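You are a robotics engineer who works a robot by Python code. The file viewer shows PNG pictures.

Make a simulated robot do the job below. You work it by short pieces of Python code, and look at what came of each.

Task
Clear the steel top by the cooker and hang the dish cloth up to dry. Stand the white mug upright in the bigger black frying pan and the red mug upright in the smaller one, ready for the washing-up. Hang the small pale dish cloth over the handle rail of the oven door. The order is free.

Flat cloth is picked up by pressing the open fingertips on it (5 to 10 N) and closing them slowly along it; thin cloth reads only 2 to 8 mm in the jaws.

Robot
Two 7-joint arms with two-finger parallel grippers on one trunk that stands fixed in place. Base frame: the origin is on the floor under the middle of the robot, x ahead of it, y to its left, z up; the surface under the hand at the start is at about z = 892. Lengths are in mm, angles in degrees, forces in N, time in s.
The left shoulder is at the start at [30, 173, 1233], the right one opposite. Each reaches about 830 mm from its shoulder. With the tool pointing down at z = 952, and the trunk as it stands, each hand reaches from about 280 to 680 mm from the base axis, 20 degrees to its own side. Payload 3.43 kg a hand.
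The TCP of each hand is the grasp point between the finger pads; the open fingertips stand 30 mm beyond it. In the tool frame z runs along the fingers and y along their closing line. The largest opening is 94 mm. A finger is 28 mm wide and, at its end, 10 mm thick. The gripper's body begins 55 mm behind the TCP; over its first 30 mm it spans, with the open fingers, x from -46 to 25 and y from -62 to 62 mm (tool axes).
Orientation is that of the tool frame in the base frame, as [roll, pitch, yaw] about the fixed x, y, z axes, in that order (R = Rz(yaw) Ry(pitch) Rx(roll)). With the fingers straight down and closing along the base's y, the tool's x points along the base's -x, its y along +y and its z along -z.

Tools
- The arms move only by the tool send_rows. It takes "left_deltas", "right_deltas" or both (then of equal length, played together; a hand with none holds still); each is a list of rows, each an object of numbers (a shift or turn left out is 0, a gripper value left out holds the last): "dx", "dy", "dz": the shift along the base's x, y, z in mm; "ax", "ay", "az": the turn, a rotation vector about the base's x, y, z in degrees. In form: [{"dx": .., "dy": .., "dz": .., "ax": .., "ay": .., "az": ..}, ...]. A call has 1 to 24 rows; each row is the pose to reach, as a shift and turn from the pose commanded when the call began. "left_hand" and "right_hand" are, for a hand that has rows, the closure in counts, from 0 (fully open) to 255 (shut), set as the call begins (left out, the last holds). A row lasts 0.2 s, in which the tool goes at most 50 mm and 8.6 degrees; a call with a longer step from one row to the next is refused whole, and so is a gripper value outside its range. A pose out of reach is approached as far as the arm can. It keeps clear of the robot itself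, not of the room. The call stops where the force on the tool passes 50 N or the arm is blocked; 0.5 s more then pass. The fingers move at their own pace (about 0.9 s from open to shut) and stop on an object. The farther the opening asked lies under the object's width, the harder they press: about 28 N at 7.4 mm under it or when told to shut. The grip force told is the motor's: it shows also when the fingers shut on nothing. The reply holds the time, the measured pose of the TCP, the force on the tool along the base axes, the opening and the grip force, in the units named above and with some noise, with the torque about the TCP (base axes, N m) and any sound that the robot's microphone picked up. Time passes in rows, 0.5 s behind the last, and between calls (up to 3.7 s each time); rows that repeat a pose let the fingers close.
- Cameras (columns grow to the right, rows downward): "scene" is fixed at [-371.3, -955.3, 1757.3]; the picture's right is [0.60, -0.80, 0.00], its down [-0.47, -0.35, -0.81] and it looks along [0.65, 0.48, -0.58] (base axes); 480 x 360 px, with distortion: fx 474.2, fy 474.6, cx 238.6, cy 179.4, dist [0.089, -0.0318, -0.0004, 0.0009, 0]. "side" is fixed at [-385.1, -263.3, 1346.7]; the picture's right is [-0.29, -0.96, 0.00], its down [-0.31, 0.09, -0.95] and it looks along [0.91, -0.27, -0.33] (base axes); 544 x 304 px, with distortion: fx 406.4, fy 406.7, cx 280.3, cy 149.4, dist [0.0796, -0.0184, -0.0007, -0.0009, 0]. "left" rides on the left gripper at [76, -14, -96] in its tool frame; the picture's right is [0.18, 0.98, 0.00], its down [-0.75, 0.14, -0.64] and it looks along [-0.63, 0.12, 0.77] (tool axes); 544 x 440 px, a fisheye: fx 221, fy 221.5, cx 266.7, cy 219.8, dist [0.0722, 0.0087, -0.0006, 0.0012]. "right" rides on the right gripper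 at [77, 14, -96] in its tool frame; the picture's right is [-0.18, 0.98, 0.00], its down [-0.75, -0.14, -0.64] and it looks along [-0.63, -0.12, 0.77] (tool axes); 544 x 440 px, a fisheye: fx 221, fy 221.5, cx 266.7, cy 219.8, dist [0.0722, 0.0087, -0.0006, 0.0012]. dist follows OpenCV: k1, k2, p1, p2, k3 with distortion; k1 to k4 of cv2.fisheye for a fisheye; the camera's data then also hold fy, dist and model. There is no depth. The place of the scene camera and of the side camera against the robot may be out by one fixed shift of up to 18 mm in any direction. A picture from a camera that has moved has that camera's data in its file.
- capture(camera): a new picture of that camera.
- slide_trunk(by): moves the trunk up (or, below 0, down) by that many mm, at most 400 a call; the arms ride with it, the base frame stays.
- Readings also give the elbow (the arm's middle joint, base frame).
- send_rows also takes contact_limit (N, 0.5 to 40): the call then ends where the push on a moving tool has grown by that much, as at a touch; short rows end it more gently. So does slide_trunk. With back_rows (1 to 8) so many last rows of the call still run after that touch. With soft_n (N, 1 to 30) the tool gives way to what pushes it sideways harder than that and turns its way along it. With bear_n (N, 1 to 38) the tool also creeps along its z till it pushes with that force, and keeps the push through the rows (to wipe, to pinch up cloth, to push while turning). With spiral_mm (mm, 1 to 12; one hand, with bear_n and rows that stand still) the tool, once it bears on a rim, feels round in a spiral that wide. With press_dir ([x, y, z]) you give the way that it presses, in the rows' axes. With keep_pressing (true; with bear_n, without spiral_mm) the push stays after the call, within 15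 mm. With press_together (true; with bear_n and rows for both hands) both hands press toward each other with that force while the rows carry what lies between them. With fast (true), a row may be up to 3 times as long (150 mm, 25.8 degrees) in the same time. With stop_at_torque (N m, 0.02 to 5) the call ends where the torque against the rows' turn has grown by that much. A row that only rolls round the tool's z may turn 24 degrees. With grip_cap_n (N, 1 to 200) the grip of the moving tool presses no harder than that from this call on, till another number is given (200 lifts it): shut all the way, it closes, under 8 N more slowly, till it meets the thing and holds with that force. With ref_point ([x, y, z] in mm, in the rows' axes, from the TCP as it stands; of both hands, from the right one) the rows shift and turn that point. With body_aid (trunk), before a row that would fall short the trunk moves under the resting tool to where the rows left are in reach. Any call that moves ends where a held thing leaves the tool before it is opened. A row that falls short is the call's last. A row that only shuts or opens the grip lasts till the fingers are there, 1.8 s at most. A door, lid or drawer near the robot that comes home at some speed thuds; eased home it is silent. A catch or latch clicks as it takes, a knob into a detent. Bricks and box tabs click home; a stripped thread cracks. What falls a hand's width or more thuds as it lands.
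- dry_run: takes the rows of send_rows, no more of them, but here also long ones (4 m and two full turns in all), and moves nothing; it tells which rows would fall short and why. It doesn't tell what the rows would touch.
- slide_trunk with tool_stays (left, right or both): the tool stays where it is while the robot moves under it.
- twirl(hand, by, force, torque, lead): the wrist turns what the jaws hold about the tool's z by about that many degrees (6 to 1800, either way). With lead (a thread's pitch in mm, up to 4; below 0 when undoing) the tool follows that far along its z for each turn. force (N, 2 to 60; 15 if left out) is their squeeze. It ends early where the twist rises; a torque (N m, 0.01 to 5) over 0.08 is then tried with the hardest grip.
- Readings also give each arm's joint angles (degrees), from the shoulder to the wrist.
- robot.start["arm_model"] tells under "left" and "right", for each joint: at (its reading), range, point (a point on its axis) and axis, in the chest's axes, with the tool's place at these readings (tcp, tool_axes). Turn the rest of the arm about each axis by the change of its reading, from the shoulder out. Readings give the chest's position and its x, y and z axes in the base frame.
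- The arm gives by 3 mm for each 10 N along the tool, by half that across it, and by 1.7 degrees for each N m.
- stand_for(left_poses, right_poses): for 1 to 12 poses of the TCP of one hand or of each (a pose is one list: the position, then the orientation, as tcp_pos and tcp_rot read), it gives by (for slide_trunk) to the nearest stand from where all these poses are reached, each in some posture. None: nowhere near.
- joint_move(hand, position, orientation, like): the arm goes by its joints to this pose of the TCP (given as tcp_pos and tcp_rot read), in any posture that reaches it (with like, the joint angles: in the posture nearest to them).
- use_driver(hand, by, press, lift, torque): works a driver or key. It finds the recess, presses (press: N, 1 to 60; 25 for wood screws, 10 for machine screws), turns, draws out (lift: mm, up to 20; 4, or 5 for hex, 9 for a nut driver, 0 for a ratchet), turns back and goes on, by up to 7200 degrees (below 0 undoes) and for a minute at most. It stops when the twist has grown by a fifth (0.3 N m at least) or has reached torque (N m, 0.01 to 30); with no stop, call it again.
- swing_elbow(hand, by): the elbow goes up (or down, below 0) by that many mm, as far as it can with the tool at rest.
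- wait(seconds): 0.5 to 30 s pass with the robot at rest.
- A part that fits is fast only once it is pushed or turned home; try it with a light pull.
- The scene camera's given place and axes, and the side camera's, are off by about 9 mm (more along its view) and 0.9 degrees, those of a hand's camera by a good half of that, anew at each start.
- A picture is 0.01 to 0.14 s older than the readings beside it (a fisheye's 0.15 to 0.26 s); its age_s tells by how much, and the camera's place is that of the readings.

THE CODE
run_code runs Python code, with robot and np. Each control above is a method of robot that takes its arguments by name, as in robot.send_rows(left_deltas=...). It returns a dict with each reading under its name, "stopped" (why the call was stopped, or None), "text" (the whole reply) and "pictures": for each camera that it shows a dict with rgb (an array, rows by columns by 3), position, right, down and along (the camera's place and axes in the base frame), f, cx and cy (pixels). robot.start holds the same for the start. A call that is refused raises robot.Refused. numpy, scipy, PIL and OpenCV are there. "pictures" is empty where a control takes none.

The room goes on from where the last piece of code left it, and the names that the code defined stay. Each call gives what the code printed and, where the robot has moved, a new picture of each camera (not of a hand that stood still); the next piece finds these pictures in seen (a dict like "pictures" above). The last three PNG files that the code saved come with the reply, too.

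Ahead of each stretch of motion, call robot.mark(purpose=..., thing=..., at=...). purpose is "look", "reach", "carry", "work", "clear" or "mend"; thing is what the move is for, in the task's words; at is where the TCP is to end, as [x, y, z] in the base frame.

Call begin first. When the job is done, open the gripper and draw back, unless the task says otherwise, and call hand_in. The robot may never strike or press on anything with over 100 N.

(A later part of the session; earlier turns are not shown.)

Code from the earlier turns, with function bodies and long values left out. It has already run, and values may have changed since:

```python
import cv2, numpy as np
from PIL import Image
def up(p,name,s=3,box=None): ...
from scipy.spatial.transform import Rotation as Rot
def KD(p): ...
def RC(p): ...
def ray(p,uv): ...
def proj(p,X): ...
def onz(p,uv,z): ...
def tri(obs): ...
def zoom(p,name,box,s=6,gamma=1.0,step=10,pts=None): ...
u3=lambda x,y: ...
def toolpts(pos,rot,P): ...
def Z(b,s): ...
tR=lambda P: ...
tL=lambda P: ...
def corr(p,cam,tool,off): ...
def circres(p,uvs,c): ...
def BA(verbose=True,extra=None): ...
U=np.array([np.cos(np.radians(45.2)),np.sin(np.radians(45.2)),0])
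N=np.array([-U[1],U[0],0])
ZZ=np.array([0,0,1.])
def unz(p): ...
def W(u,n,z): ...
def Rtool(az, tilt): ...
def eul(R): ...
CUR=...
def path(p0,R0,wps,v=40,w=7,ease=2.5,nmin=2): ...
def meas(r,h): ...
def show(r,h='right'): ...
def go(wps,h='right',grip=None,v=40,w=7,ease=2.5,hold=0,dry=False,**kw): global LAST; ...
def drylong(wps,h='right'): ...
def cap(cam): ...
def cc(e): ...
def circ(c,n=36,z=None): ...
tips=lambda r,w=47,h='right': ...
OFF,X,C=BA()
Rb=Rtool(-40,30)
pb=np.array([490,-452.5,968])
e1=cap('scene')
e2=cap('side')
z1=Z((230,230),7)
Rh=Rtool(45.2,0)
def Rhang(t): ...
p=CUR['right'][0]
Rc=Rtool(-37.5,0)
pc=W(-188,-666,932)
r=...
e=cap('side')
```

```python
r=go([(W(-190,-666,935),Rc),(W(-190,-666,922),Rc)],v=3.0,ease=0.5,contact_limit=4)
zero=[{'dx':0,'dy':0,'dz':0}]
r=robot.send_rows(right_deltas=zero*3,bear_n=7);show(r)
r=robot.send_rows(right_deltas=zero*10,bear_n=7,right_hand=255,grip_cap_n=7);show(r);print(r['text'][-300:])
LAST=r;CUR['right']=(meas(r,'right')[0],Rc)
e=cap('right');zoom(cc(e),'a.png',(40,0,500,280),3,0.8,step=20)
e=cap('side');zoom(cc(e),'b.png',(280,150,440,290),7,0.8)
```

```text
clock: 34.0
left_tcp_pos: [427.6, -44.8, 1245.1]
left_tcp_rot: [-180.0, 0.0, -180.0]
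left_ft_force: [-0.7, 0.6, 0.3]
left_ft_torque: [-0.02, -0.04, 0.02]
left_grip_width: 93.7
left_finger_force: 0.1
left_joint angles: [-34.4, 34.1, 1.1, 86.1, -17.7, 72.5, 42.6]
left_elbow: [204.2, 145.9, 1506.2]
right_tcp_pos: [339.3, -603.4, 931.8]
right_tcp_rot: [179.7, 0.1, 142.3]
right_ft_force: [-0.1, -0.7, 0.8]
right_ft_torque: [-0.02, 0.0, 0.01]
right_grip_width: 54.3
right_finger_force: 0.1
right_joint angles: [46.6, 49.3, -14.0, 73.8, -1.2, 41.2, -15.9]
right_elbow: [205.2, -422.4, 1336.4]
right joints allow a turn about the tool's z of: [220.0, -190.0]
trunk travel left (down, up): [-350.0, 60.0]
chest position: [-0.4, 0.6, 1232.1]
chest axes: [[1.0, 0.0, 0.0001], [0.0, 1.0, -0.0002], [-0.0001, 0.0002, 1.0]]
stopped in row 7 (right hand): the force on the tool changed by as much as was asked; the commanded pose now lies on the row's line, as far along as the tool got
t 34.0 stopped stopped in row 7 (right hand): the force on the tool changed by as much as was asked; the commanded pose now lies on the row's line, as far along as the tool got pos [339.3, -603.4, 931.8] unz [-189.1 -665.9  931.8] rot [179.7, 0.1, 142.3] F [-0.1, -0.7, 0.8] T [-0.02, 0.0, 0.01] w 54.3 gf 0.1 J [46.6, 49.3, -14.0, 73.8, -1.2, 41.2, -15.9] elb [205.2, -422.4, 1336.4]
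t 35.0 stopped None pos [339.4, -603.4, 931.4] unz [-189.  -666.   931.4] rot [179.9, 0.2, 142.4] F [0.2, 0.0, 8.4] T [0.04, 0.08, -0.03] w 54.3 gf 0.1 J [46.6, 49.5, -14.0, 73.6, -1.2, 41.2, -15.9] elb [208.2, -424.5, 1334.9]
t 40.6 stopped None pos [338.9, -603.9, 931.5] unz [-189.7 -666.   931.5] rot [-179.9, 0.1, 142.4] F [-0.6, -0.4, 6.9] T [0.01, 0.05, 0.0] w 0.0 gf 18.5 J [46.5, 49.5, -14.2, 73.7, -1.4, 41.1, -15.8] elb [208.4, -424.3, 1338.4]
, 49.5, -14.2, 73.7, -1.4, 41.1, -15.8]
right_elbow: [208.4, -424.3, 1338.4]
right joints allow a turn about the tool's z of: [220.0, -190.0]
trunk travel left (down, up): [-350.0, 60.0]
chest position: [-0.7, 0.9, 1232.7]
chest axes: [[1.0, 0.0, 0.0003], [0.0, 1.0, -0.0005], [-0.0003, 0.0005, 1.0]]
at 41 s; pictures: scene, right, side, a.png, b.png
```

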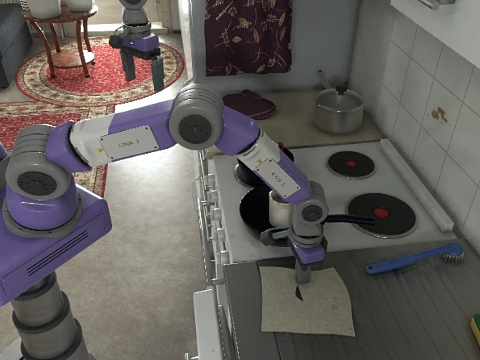

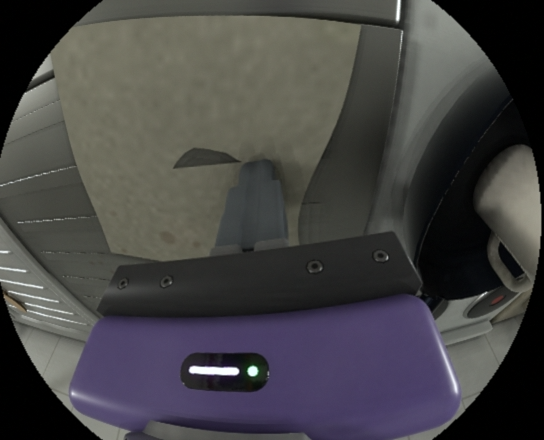

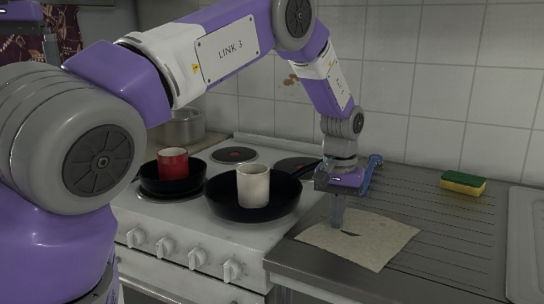

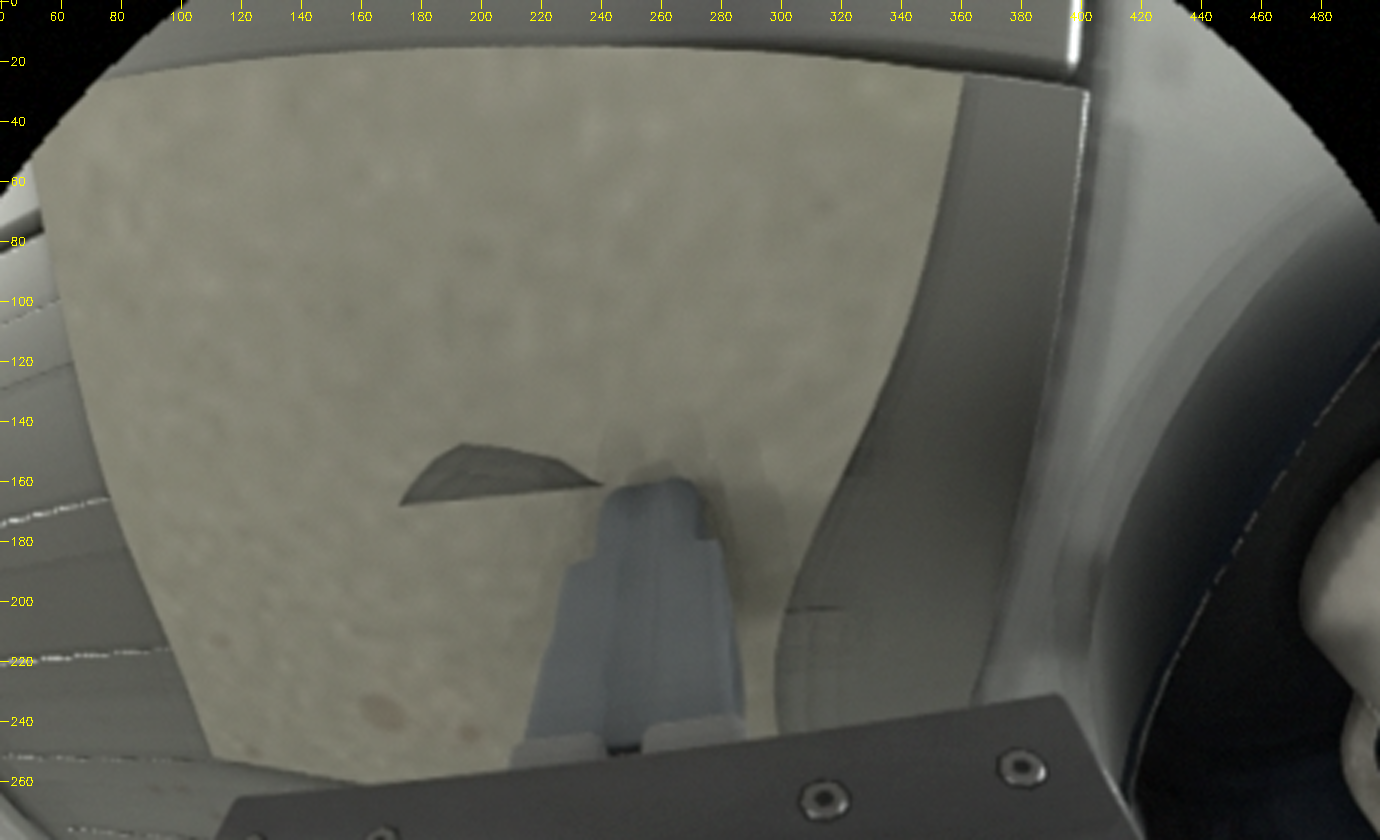

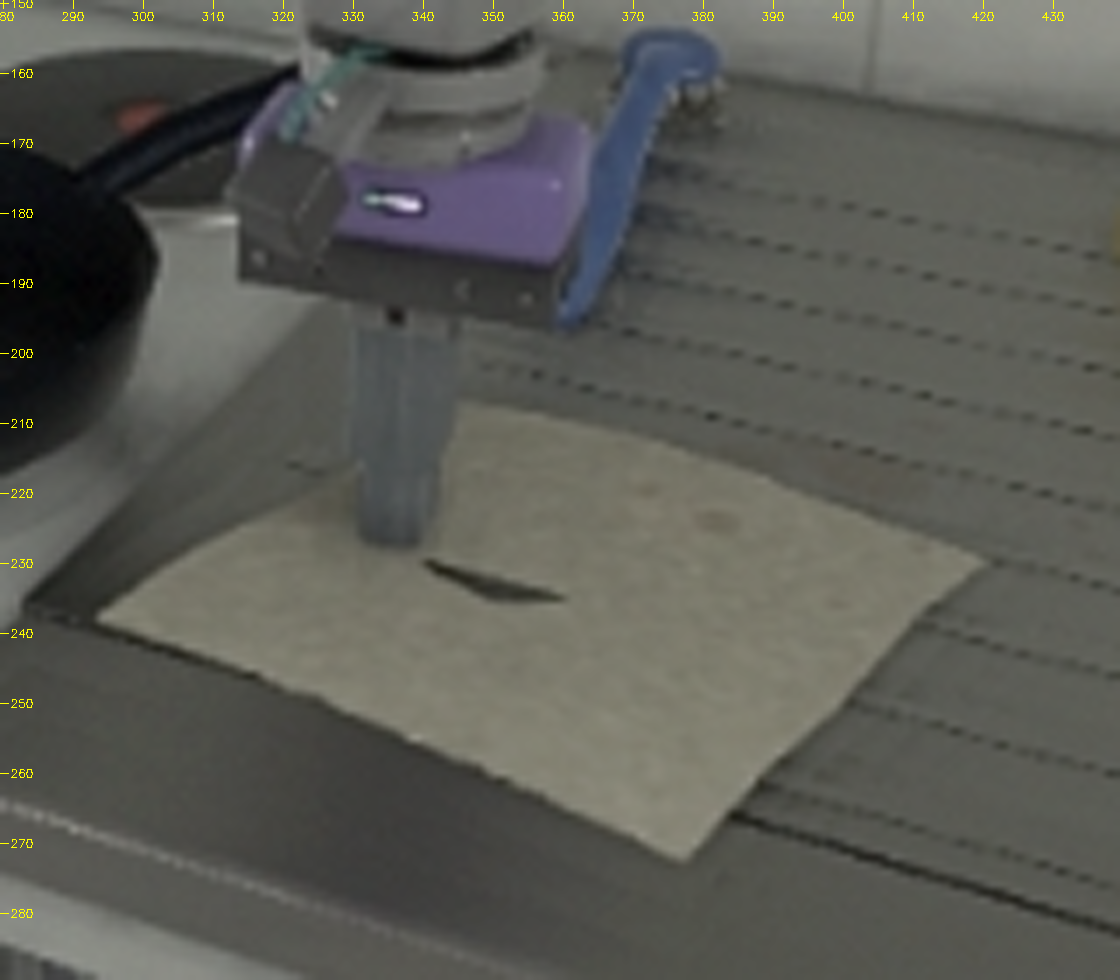

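```python
es=cap('scene');ed=cap('side');er=cap('right')
zoom(cc(es),'a.png',(230,230,400,360),7,0.8)
z2=Z((280,150),7)
for nm,q in {'A':(97,618),'B':(688,861),'C':(988,562),'D':(455,402),'hole1':(425,562),'hole2':(497,602),'hole3':(567,598)}.items(): print(nm,unz(onz(cc(ed),z2(*q),902)))
def top(e,name,u0,u1,n0,n1,z=902,s=3,pts=None):
    uu,nn=np.meshgrid(np.arange(u1,u0,-1/s),np.arange(n0,n1,1/s))
    P=uu.reshape(-1,1)*U+nn.reshape(-1,1)*N+z*ZZ
    q=proj(cc(e),P).astype(np.float32).reshape(uu.shape+(2,))
    im=cv2.remap(e[1]['rgb'],q[...,0],q[...,1],cv2.INTER_CUBIC)
    im=np.ascontiguousarray(np.clip(im*1.4,0,255).astype(np.uint8))
    for u in range(-(-u0//20)*20,u1,20): x=int((u1-u)*s);cv2.line(im,(x,0),(x,8),(255,255,0),1);cv2.putText(im,str(u),(x-16,20),0,.35,(255,255,0),1)
    for n in range(-(-n0//20)*20,n1,20): y=int((n-n0)*s);cv2.line(im,(0,y),(8,y),(255,255,0),1);cv2.putText(im,str(n),(10,y+4),0,.35,(255,255,0),1)
    if pts is not None:
        for p in pts: a=unz(p);cv2.circle(im,(int((u1-a[0])*s),int((a[1]-n0)*s)),2,(0,255,0),-1)
    if name: Image.fromarray(im).save(name)
    return im
im=np.hstack([top(x,None,-400,-90,-840,-490,s=2.5,pts=tips(r,0)) for x in (e1,es)]);Image.fromarray(im).save('b.png')
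im=np.hstack([top(x,None,-400,-90,-840,-490,s=2.5,pts=tips(r,0)) for x in (ed,er)]);Image.fromarray(im).save('c.png')
```

```text
A [-129.6 -575.9  902. ]
B [-311.3 -545.9  902. ]
C [-350.2 -735.5  902. ]
D [-174.7 -756.4  902. ]
hole1 [-202.4 -652.2  902. ]
hole2 [-228.9 -640.9  902. ]
hole3 [-246.2 -653.1  902. ]
at 41 s; pictures: a.png, b.png, c.png
```

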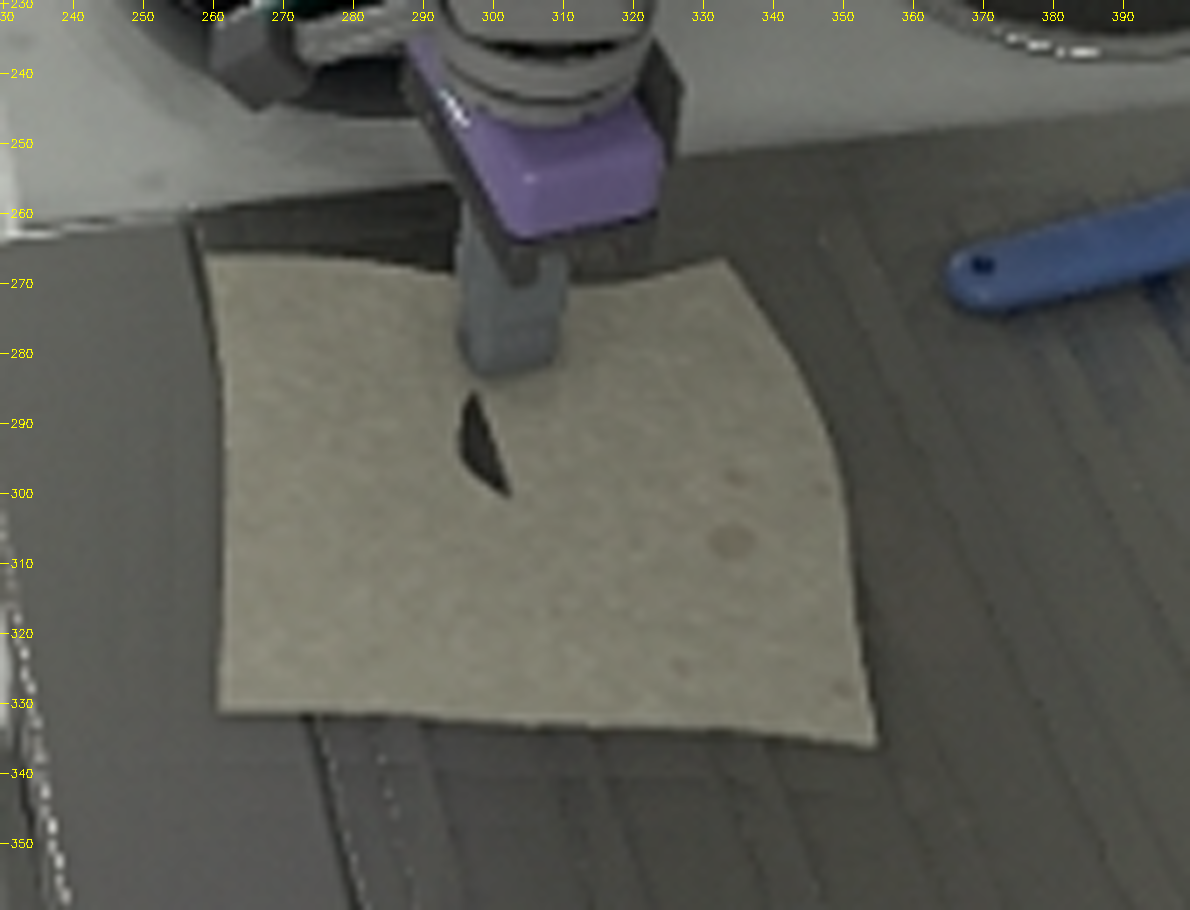

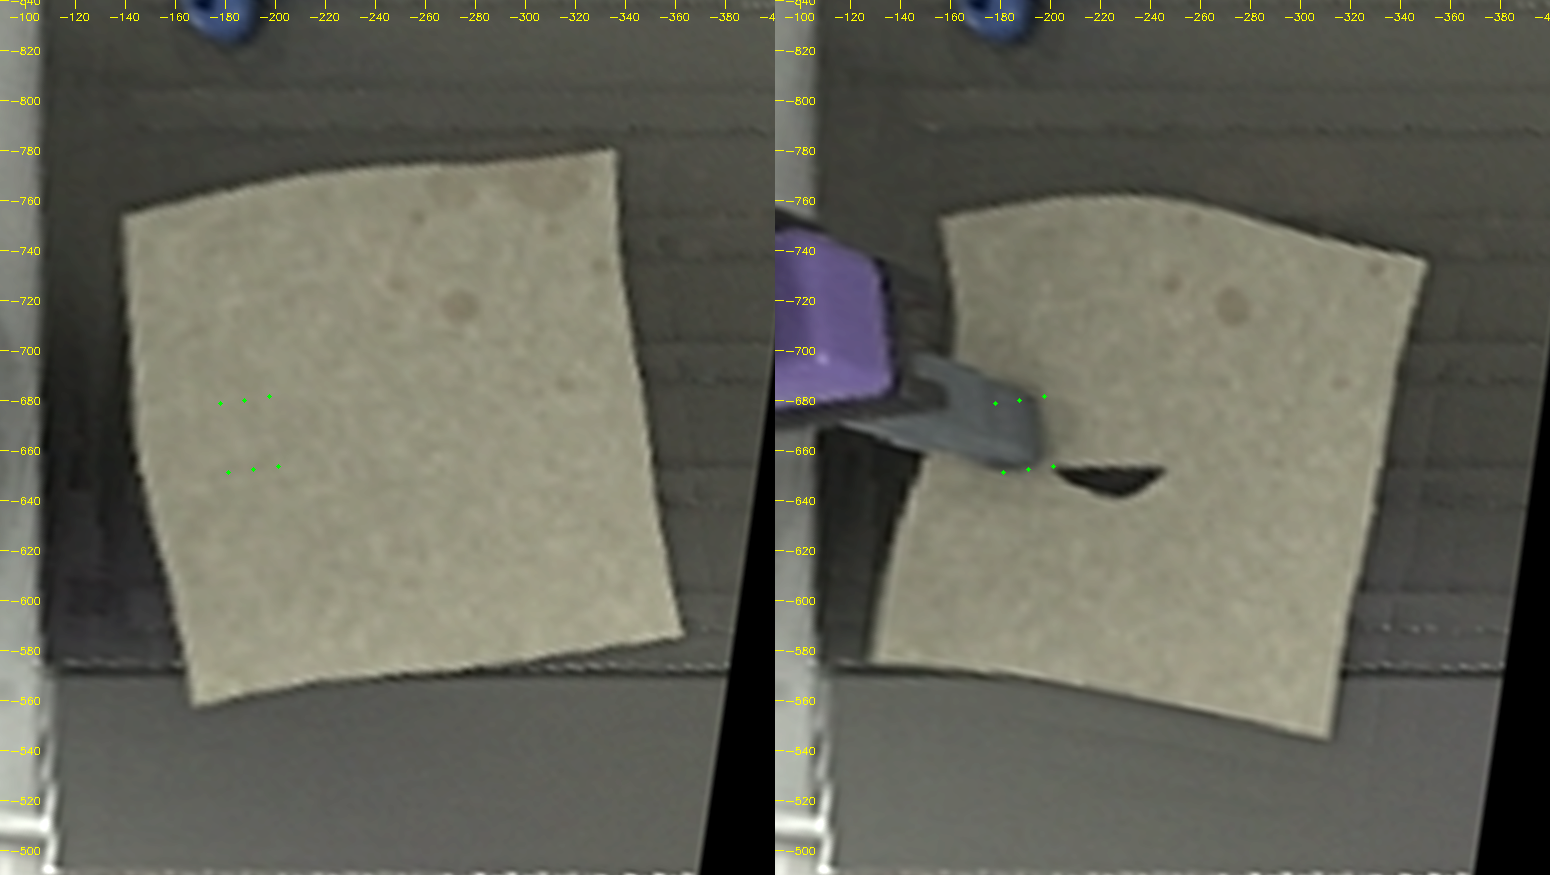

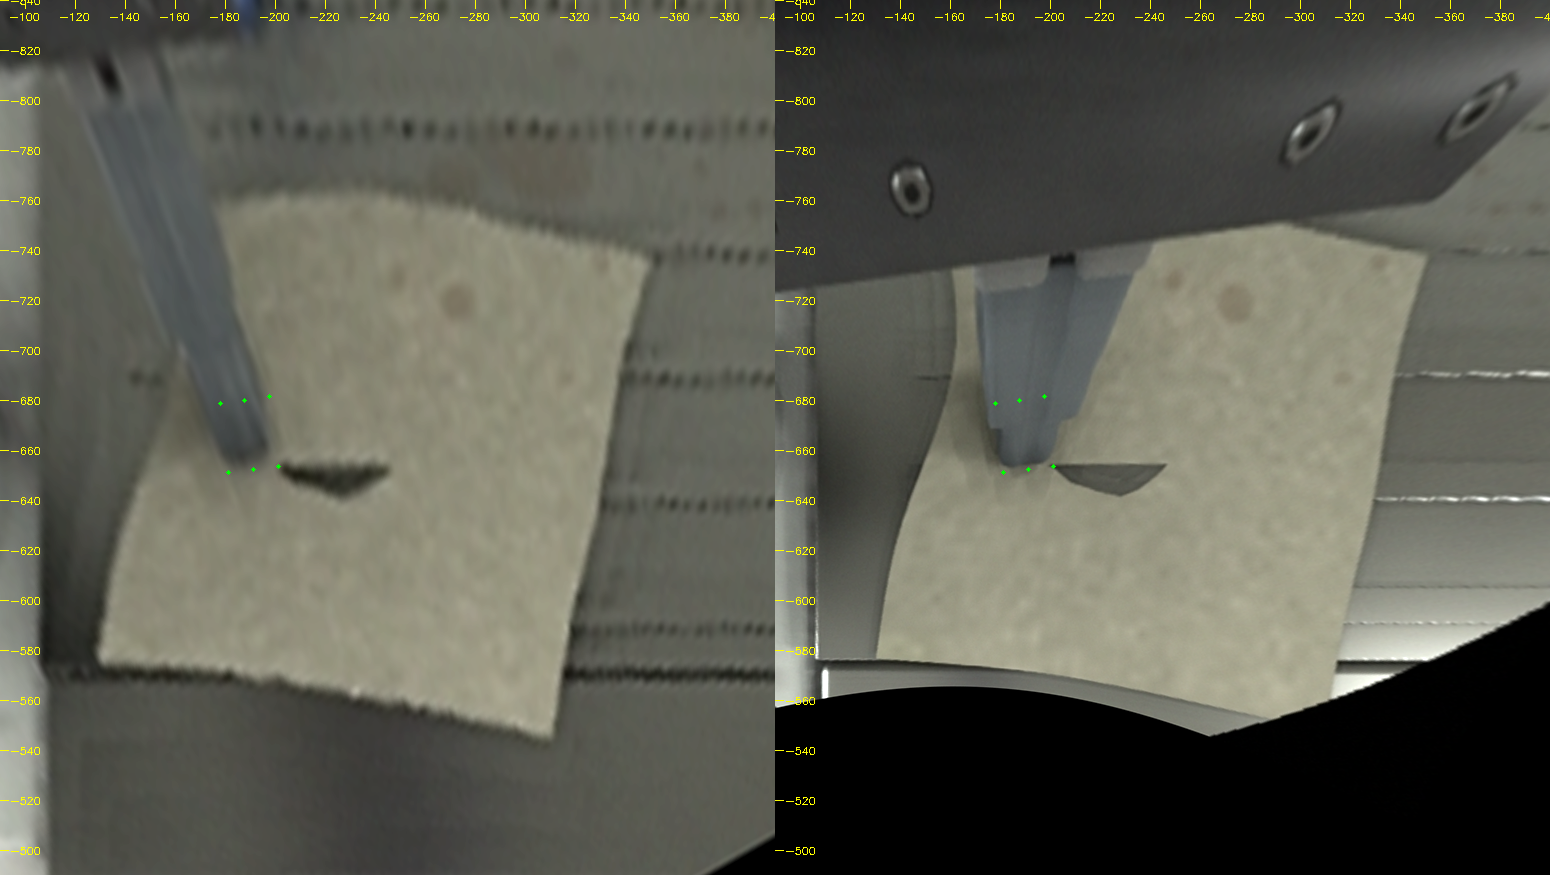

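```python
p=CUR['right'][0]
robot.mark(purpose='mend',thing='dish cloth',at=list(map(float,p+[0,0,22])))
r=go([(p+[0,0,22],Rc)],v=10,ease=1)
es=cap('scene');ed=cap('side');er=cap('right')
im=np.hstack([top(x,None,-400,-90,-840,-490,s=2.5,pts=tips(r,0)) for x in (es,er)]);Image.fromarray(im).save('a.png')
zoom(cc(ed),'b.png',(280,150,440,290),7,0.8)
```

```text
clock: 41.7
left_tcp_pos: [427.1, -44.3, 1244.7]
left_tcp_rot: [-180.0, 0.0, -180.0]
left_ft_force: [-0.5, 0.5, -0.6]
left_ft_torque: [0.03, -0.03, 0.01]
left_grip_width: 93.7
left_finger_force: 0.1
left_joint angles: [-34.4, 34.1, 1.1, 86.1, -17.7, 72.5, 42.6]
left_elbow: [204.2, 145.9, 1506.2]
right_tcp_pos: [341.0, -602.5, 937.3]
right_tcp_rot: [180.0, -0.1, 142.4]
right_ft_force: [-0.8, -0.2, 0.0]
right_ft_torque: [0.0, -0.01, -0.03]
right_grip_width: 0.0
right_finger_force: 18.4
right_joint angles: [46.2, 48.7, -14.3, 74.0, -1.4, 41.7, -15.7]
right_elbow: [206.4, -423.7, 1342.4]
right joints allow a turn about the tool's z of: [220.0, -190.0]
trunk travel left (down, up): [-350.0, 60.0]
chest position: [1.0, 0.1, 1232.7]
chest axes: [[1.0, 0.0, -0.0002], [0.0, 1.0, 0.0003], [0.0002, -0.0003, 1.0]]
stopped in row 4 (right hand): the held thing left the tool; the commanded pose is now the measured one
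t 41.7 stopped stopped in row 4 (right hand): the held thing left the tool; the commanded pose is now the measured one pos [341.0, -602.5, 937.3] unz [-187.2 -666.5  937.3] rot [180.0, -0.1, 142.4] F [-0.8, -0.2, 0.0] T [0.0, -0.01, -0.03] w 0.0 gf 18.4 J [46.2, 48.7, -14.3, 74.0, -1.4, 41.7, -15.7] elb [206.4, -423.7, 1342.4]
at 42 s; pictures: scene, right, side, a.png, b.png
```

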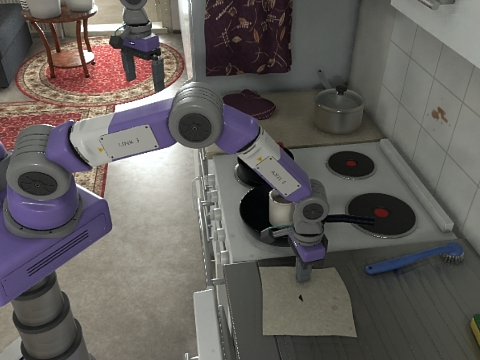

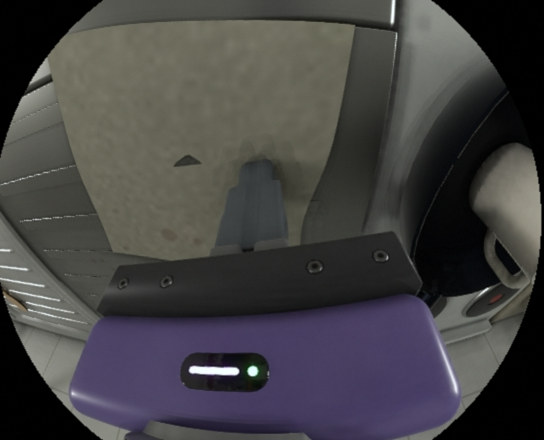

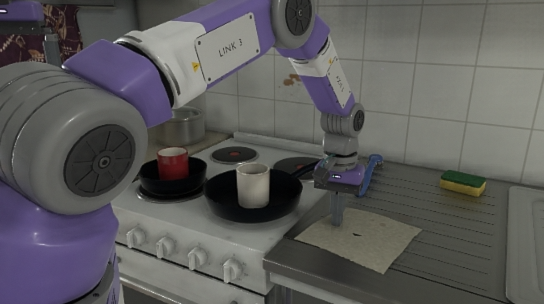

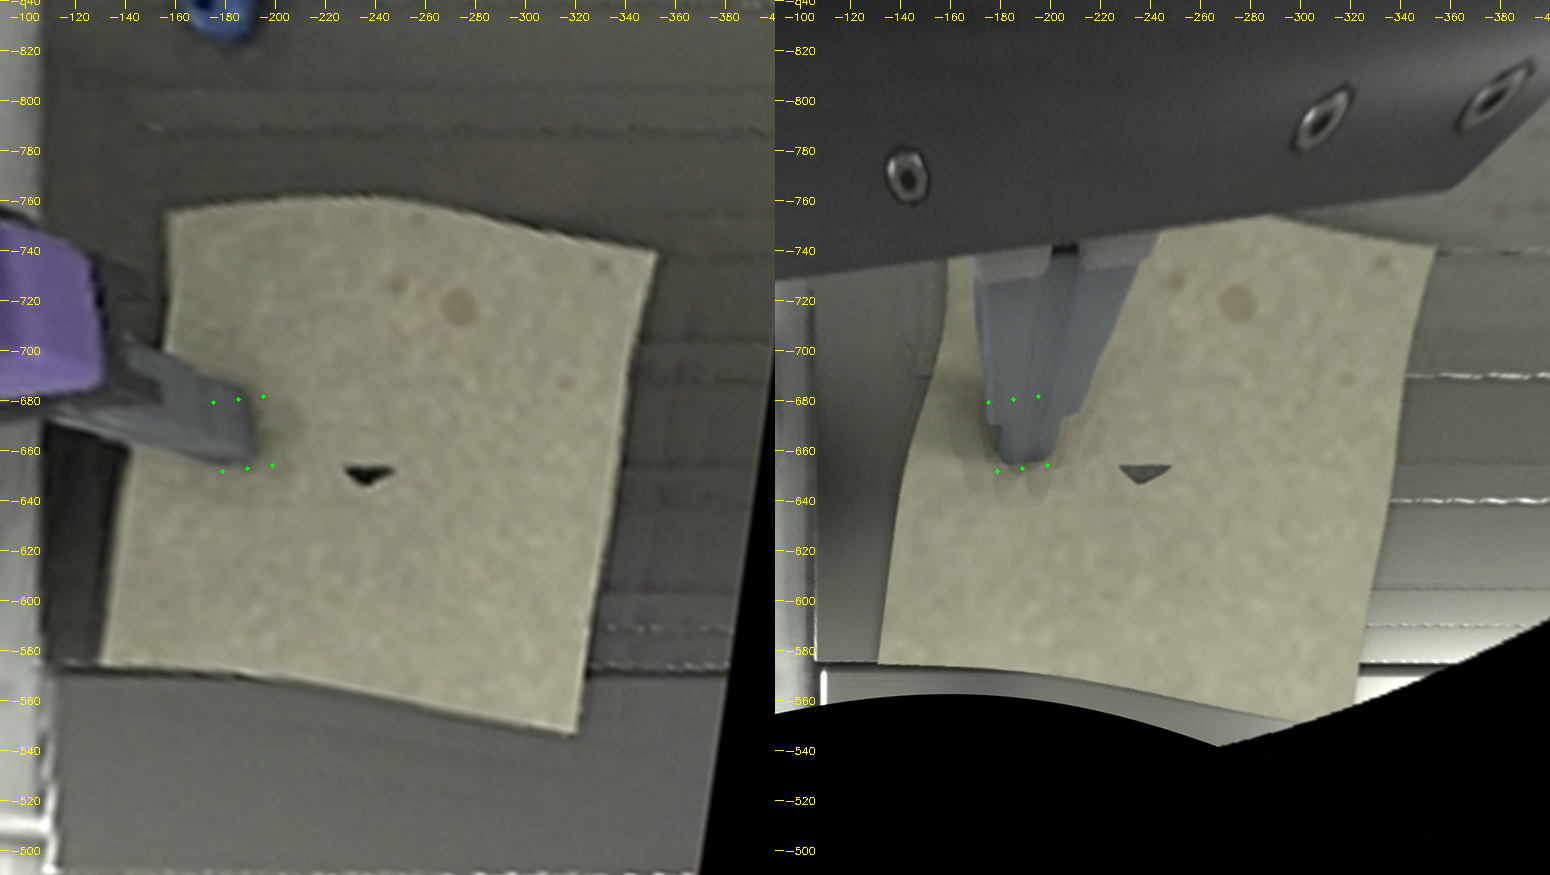

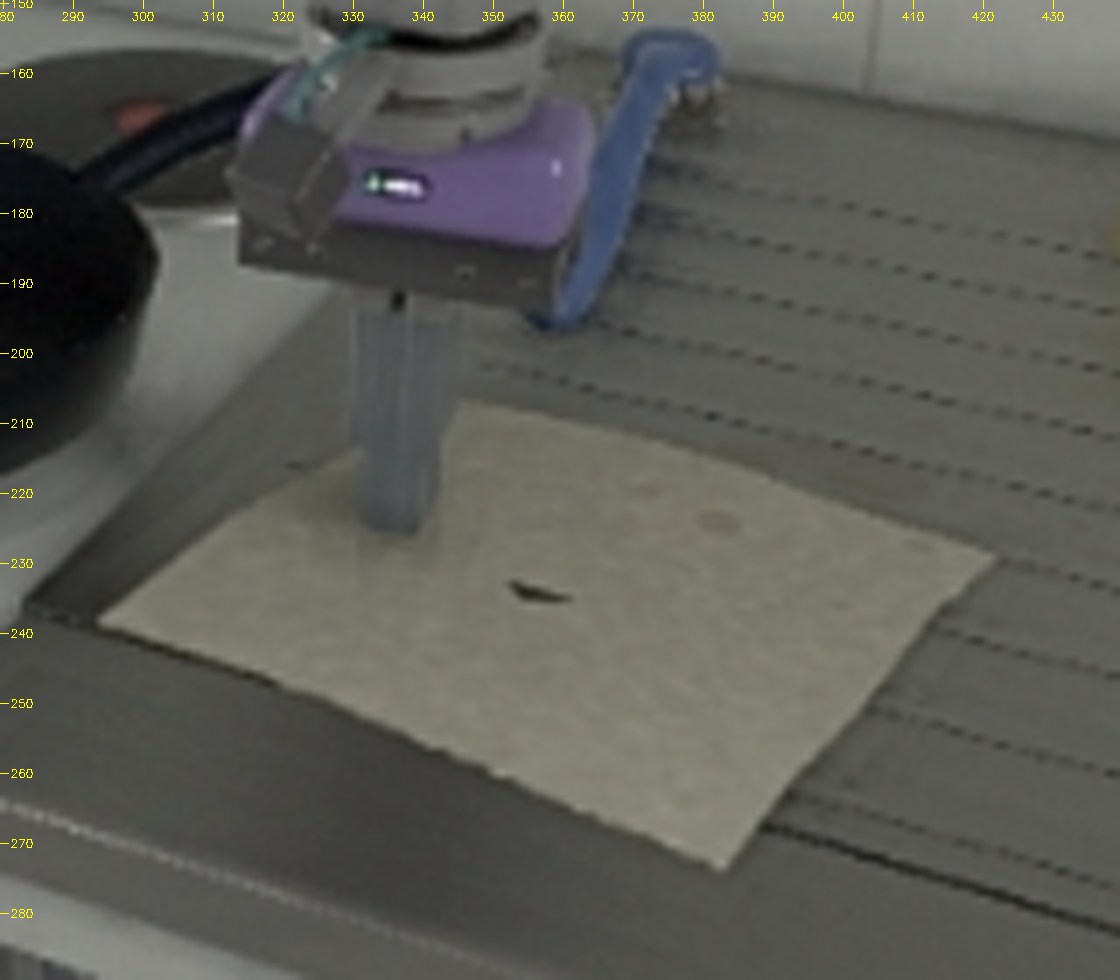

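```python
import scipy.ndimage as ndi
def outline(e,u0=-400,u1=-90,n0=-820,n1=-510,s=4):
    uu,nn=np.meshgrid(np.arange(u1,u0,-1/s),np.arange(n0,n1,1/s))
    P=uu.reshape(-1,1)*U+nn.reshape(-1,1)*N+902*ZZ
    q=proj(cc(e),P).astype(np.float32).reshape(uu.shape+(2,))
    return cv2.remap(e[1]['rgb'],q[...,0],q[...,1],cv2.INTER_CUBIC).astype(float),uu,nn
# average several still pictures to cut the grain
def avg(cam,n=6):
    es=[cap(cam) for i in range(n)];p=dict(es[0][1]);p['rgb']=np.mean([x[1]['rgb'] for x in es],0).round().astype(np.uint8);return (cam,p,es[0][2])
ea=avg('right',8);eb=avg('scene',8)
ims=[]
for x in (ea,eb):
    im,uu,nn=outline(x,s=2.5);g=im.mean(2);h=ndi.gaussian_filter(g,2)-ndi.gaussian_filter(g,25)*0.7
    lo,hi=np.percentile(h[200:560,200:520],[5,97]);ims.append(np.clip((h-lo)/(hi-lo)*200+30,0,255).astype(np.uint8))
Image.fromarray(np.hstack(ims)).save('a.png')
im,uu,nn=outline(eb);g=ndi.gaussian_filter(im.mean(2),2);m=g>(np.median(g[500:700,700:900])+np.median(g[100:180,300:900]))/2+5
lab,_=ndi.label(m);m=lab==lab[700,800];m=ndi.binary_fill_holes(m)
for n in range(-750,-560,10):
    i=np.argmin(abs(nn[:,0]-n));j=np.where(m[i])[0];print(n,uu[0,j[0]].round(1),uu[0,j[-1]].round(1))
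for u in range(-140,-350,-10):
    j=np.argmin(abs(uu[0]-u));i=np.where(m[:,j])[0]
    if len(i):print(u,nn[i[0],0].round(1),nn[i[-1],0].round(1))
zoom(cc(ea),'b.png',(140,100,380,260),6,0.8,step=20)
```

```text
-750 -159.2 -293.5
-740 -159.5 -345.0
-730 -160.0 -350.2
-720 -159.2 -347.2
-710 -158.0 -344.8
-700 -156.5 -341.8
-690 -194.2 -340.0
-680 -198.8 -339.5
-670 -209.0 -338.5
-660 -144.2 -337.2
-650 -141.8 -335.8
-640 -139.2 -334.5
-630 -137.8 -333.0
-620 -136.8 -331.0
-610 -135.5 -329.2
-600 -134.0 -327.2
-590 -133.0 -325.5
-580 -131.0 -324.5
-570 -189.5 -322.8
-140 -644.0 -574.0
-150 -660.8 -573.5
-160 -753.8 -573.0
-170 -755.0 -572.2
-180 -757.0 -571.5
-190 -757.8 -570.0
-200 -758.8 -568.8
-210 -760.2 -568.0
-220 -760.8 -566.0
-230 -760.5 -564.0
-240 -760.5 -562.0
-250 -759.0 -560.0
-260 -757.2 -557.5
-270 -755.8 -555.5
-280 -754.0 -553.5
-290 -750.8 -551.5
-300 -748.5 -549.8
-310 -746.2 -548.0
-320 -744.2 -547.0
-330 -742.8 -614.2
-340 -740.8 -682.5
at 42 s; pictures: a.png, b.png
```

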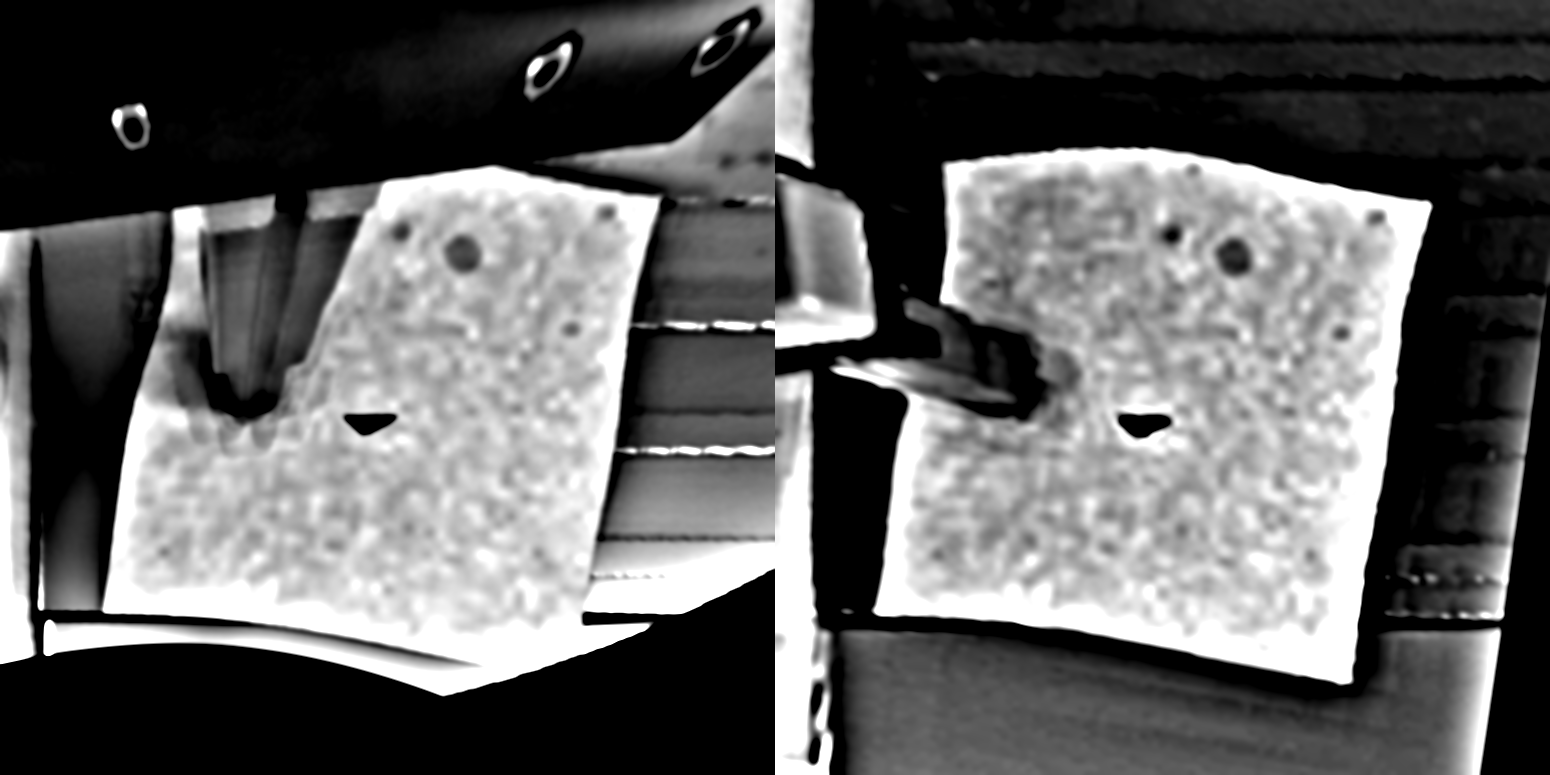

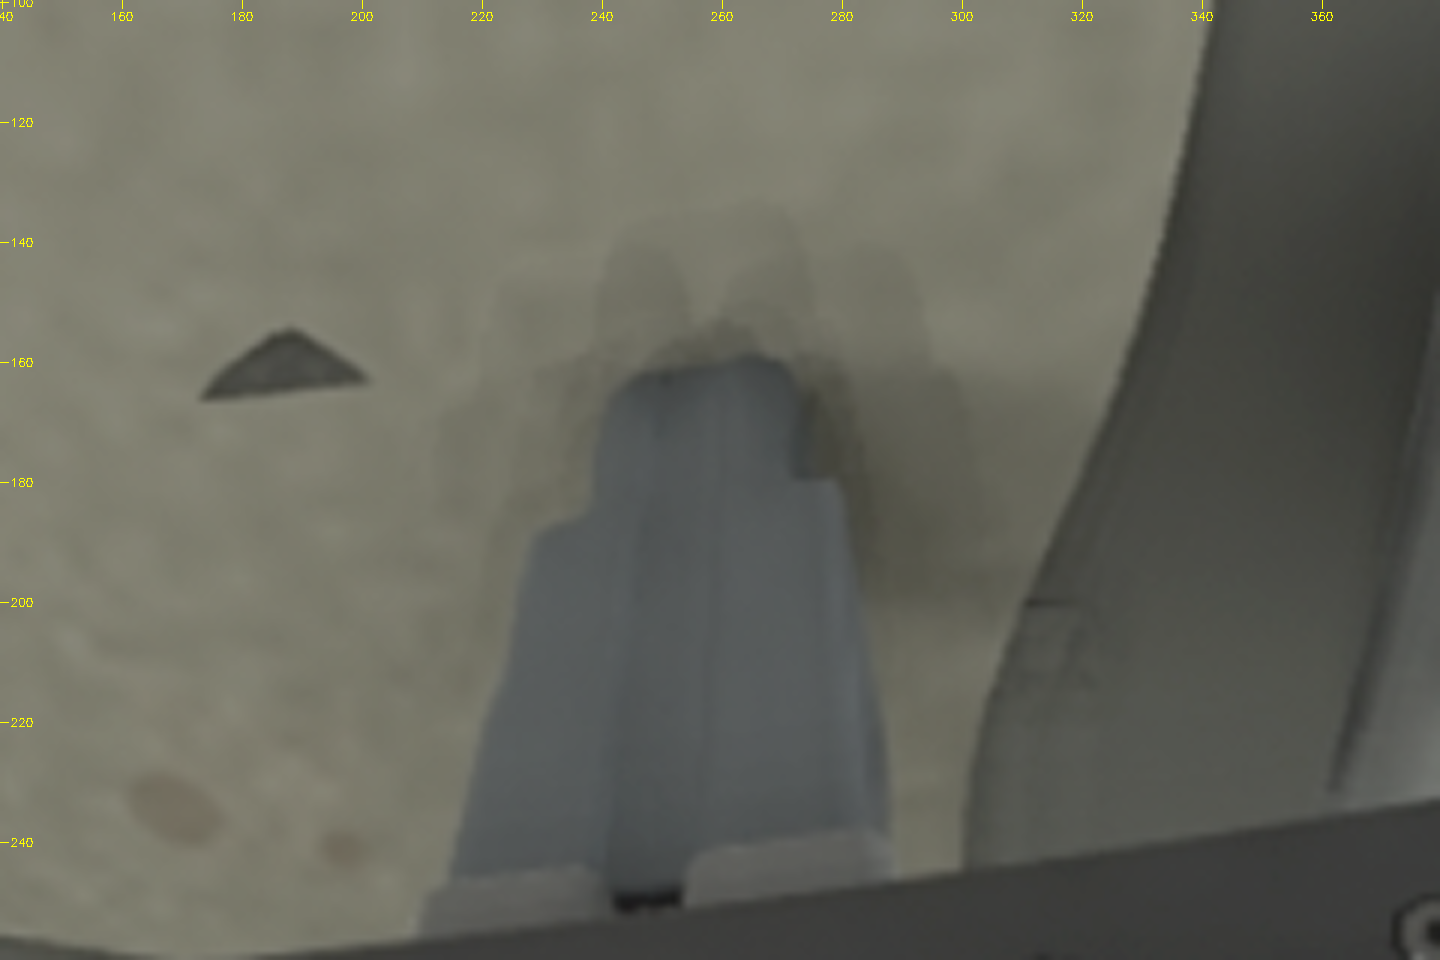

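```python
Rc=Rtool(-51.4,0);pc=W(-219,-656.5,932)
robot.mark(purpose='mend',thing='dish cloth',at=list(map(float,pc)))
p=CUR['right'][0]
r=go([((p+pc)/2+[0,0,10],Rtool(-44,0)),(pc+[0,0,8],Rc)],grip=0,v=10,w=4,ease=2,grip_cap_n=200)
r=go([(pc+[0,0,-8],Rc)],v=2.5,ease=0.5,contact_limit=4)
r=robot.send_rows(right_deltas=zero*3,bear_n=8);show(r)
LAST=r;CUR['right']=(meas(r,'right')[0],Rc)
er=cap('right');top(er,'a.png',-400,-90,-840,-490,s=2.5,pts=tips(r,47))
```

```text
t 43.2 stopped None pos [310.7, -619.3, 940.9] unz [-220.5 -656.8  940.9] rot [-180.0, 0.1, 128.6] F [0.9, -1.1, 0.4] T [0.03, -0.01, 0.01] w 93.9 gf 0.0 J [48.2, 47.4, -16.6, 75.5, 2.5, 41.1, -8.0] elb [196.7, -430.5, 1345.5]
clock: 44.8
left_tcp_pos: [427.9, -44.3, 1245.2]
left_tcp_rot: [-180.0, 0.0, -180.0]
left_ft_force: [-0.1, -0.2, -0.9]
left_ft_torque: [0.02, 0.01, -0.03]
left_grip_width: 93.7
left_finger_force: 0.1
left_joint angles: [-34.4, 34.1, 1.0, 86.1, -17.7, 72.5, 42.6]
left_elbow: [204.2, 145.9, 1506.2]
right_tcp_pos: [311.4, -618.5, 932.8]
right_tcp_rot: [-180.0, 0.0, 128.6]
right_ft_force: [0.3, 0.3, 0.2]
right_ft_torque: [0.0, 0.05, -0.01]
right_grip_width: 93.9
right_finger_force: 0.0
right_joint angles: [48.5, 48.4, -16.5, 75.1, 2.6, 40.5, -8.1]
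right_elbow: [199.8, -430.5, 1341.4]
right joints allow a turn about the tool's z of: [210.0, -200.0]
trunk travel left (down, up): [-350.0, 60.0]
chest position: [0.7, 0.6, 1232.7]
chest axes: [[1.0, 0.0, 0.0001], [0.0, 1.0, -0.0002], [-0.0001, 0.0002, 1.0]]
stopped in row 5 (right hand): the force on the tool changed by as much as was asked; the commanded pose now lies on the row's line, as far along as the tool got
t 44.8 stopped stopped in row 5 (right hand): the force on the tool changed by as much as was asked; the commanded pose now lies on the row's line, as far along as the tool got pos [311.4, -618.5, 932.8] unz [-219.4 -656.8  932.8] rot [-180.0, 0.0, 128.6] F [0.3, 0.3, 0.2] T [0.0, 0.05, -0.01] w 93.9 gf 0.0 J [48.5, 48.4, -16.5, 75.1, 2.6, 40.5, -8.1] elb [199.8, -430.5, 1341.4]
t 45.5 stopped None pos [311.5, -618.6, 932.4] unz [-219.4 -656.9  932.4] rot [-180.0, 0.2, 128.6] F [-0.5, 1.6, 9.1] T [0.02, 0.04, 0.0] w 93.9 gf 0.1 J [48.6, 48.6, -16.4, 74.9, 2.7, 40.4, -8.1] elb [194.7, -429.2, 1338.1]
at 46 s; pictures: scene, right, side, a.png
```

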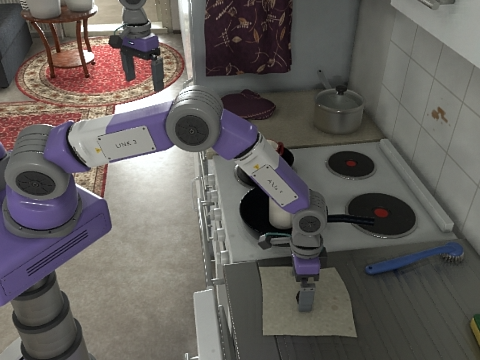

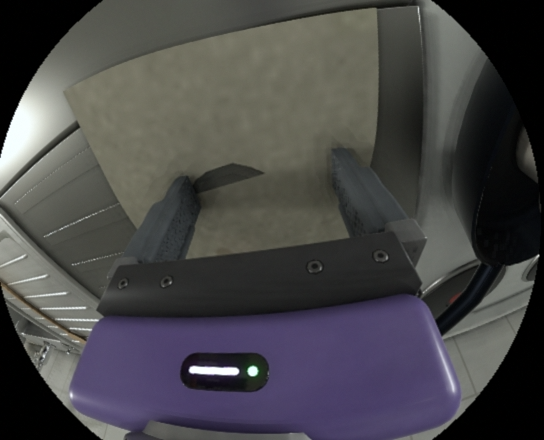

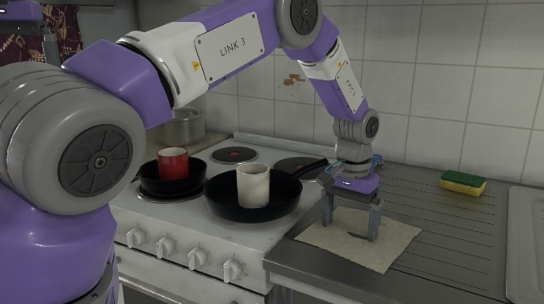

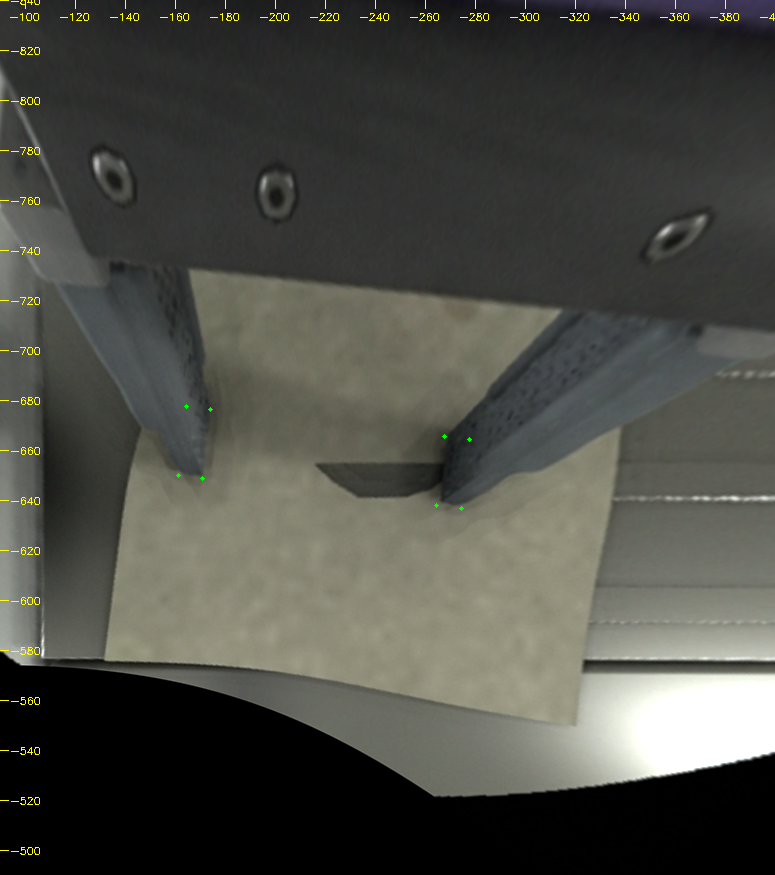

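```python
r=robot.send_rows(right_deltas=zero*6,bear_n=8,right_hand=255,grip_cap_n=7);show(r)
LAST=r;CUR['right']=(meas(r,'right')[0],Rc)
es=cap('scene');ed=cap('side');er=cap('right')
zoom(cc(er),'a.png',(40,0,500,280),3,0.8,step=20)
zoom(cc(ed),'b.png',(280,150,440,290),7,0.8)
zoom(cc(es),'c.png',(230,230,400,360),7,0.8)
```

```text
t 53.1 stopped None pos [310.6, -619.2, 931.8] unz [-220.5 -656.7  931.8] rot [179.9, 0.2, 128.7] F [0.7, -0.7, 6.9] T [0.0, -0.03, 0.04] w 14.9 gf 1.4 J [48.7, 48.5, -16.3, 74.9, 2.7, 40.3, -8.4] elb [196.5, -428.6, 1340.1]
at 53 s; pictures: scene, right, side, a.png, b.png, c.png
```

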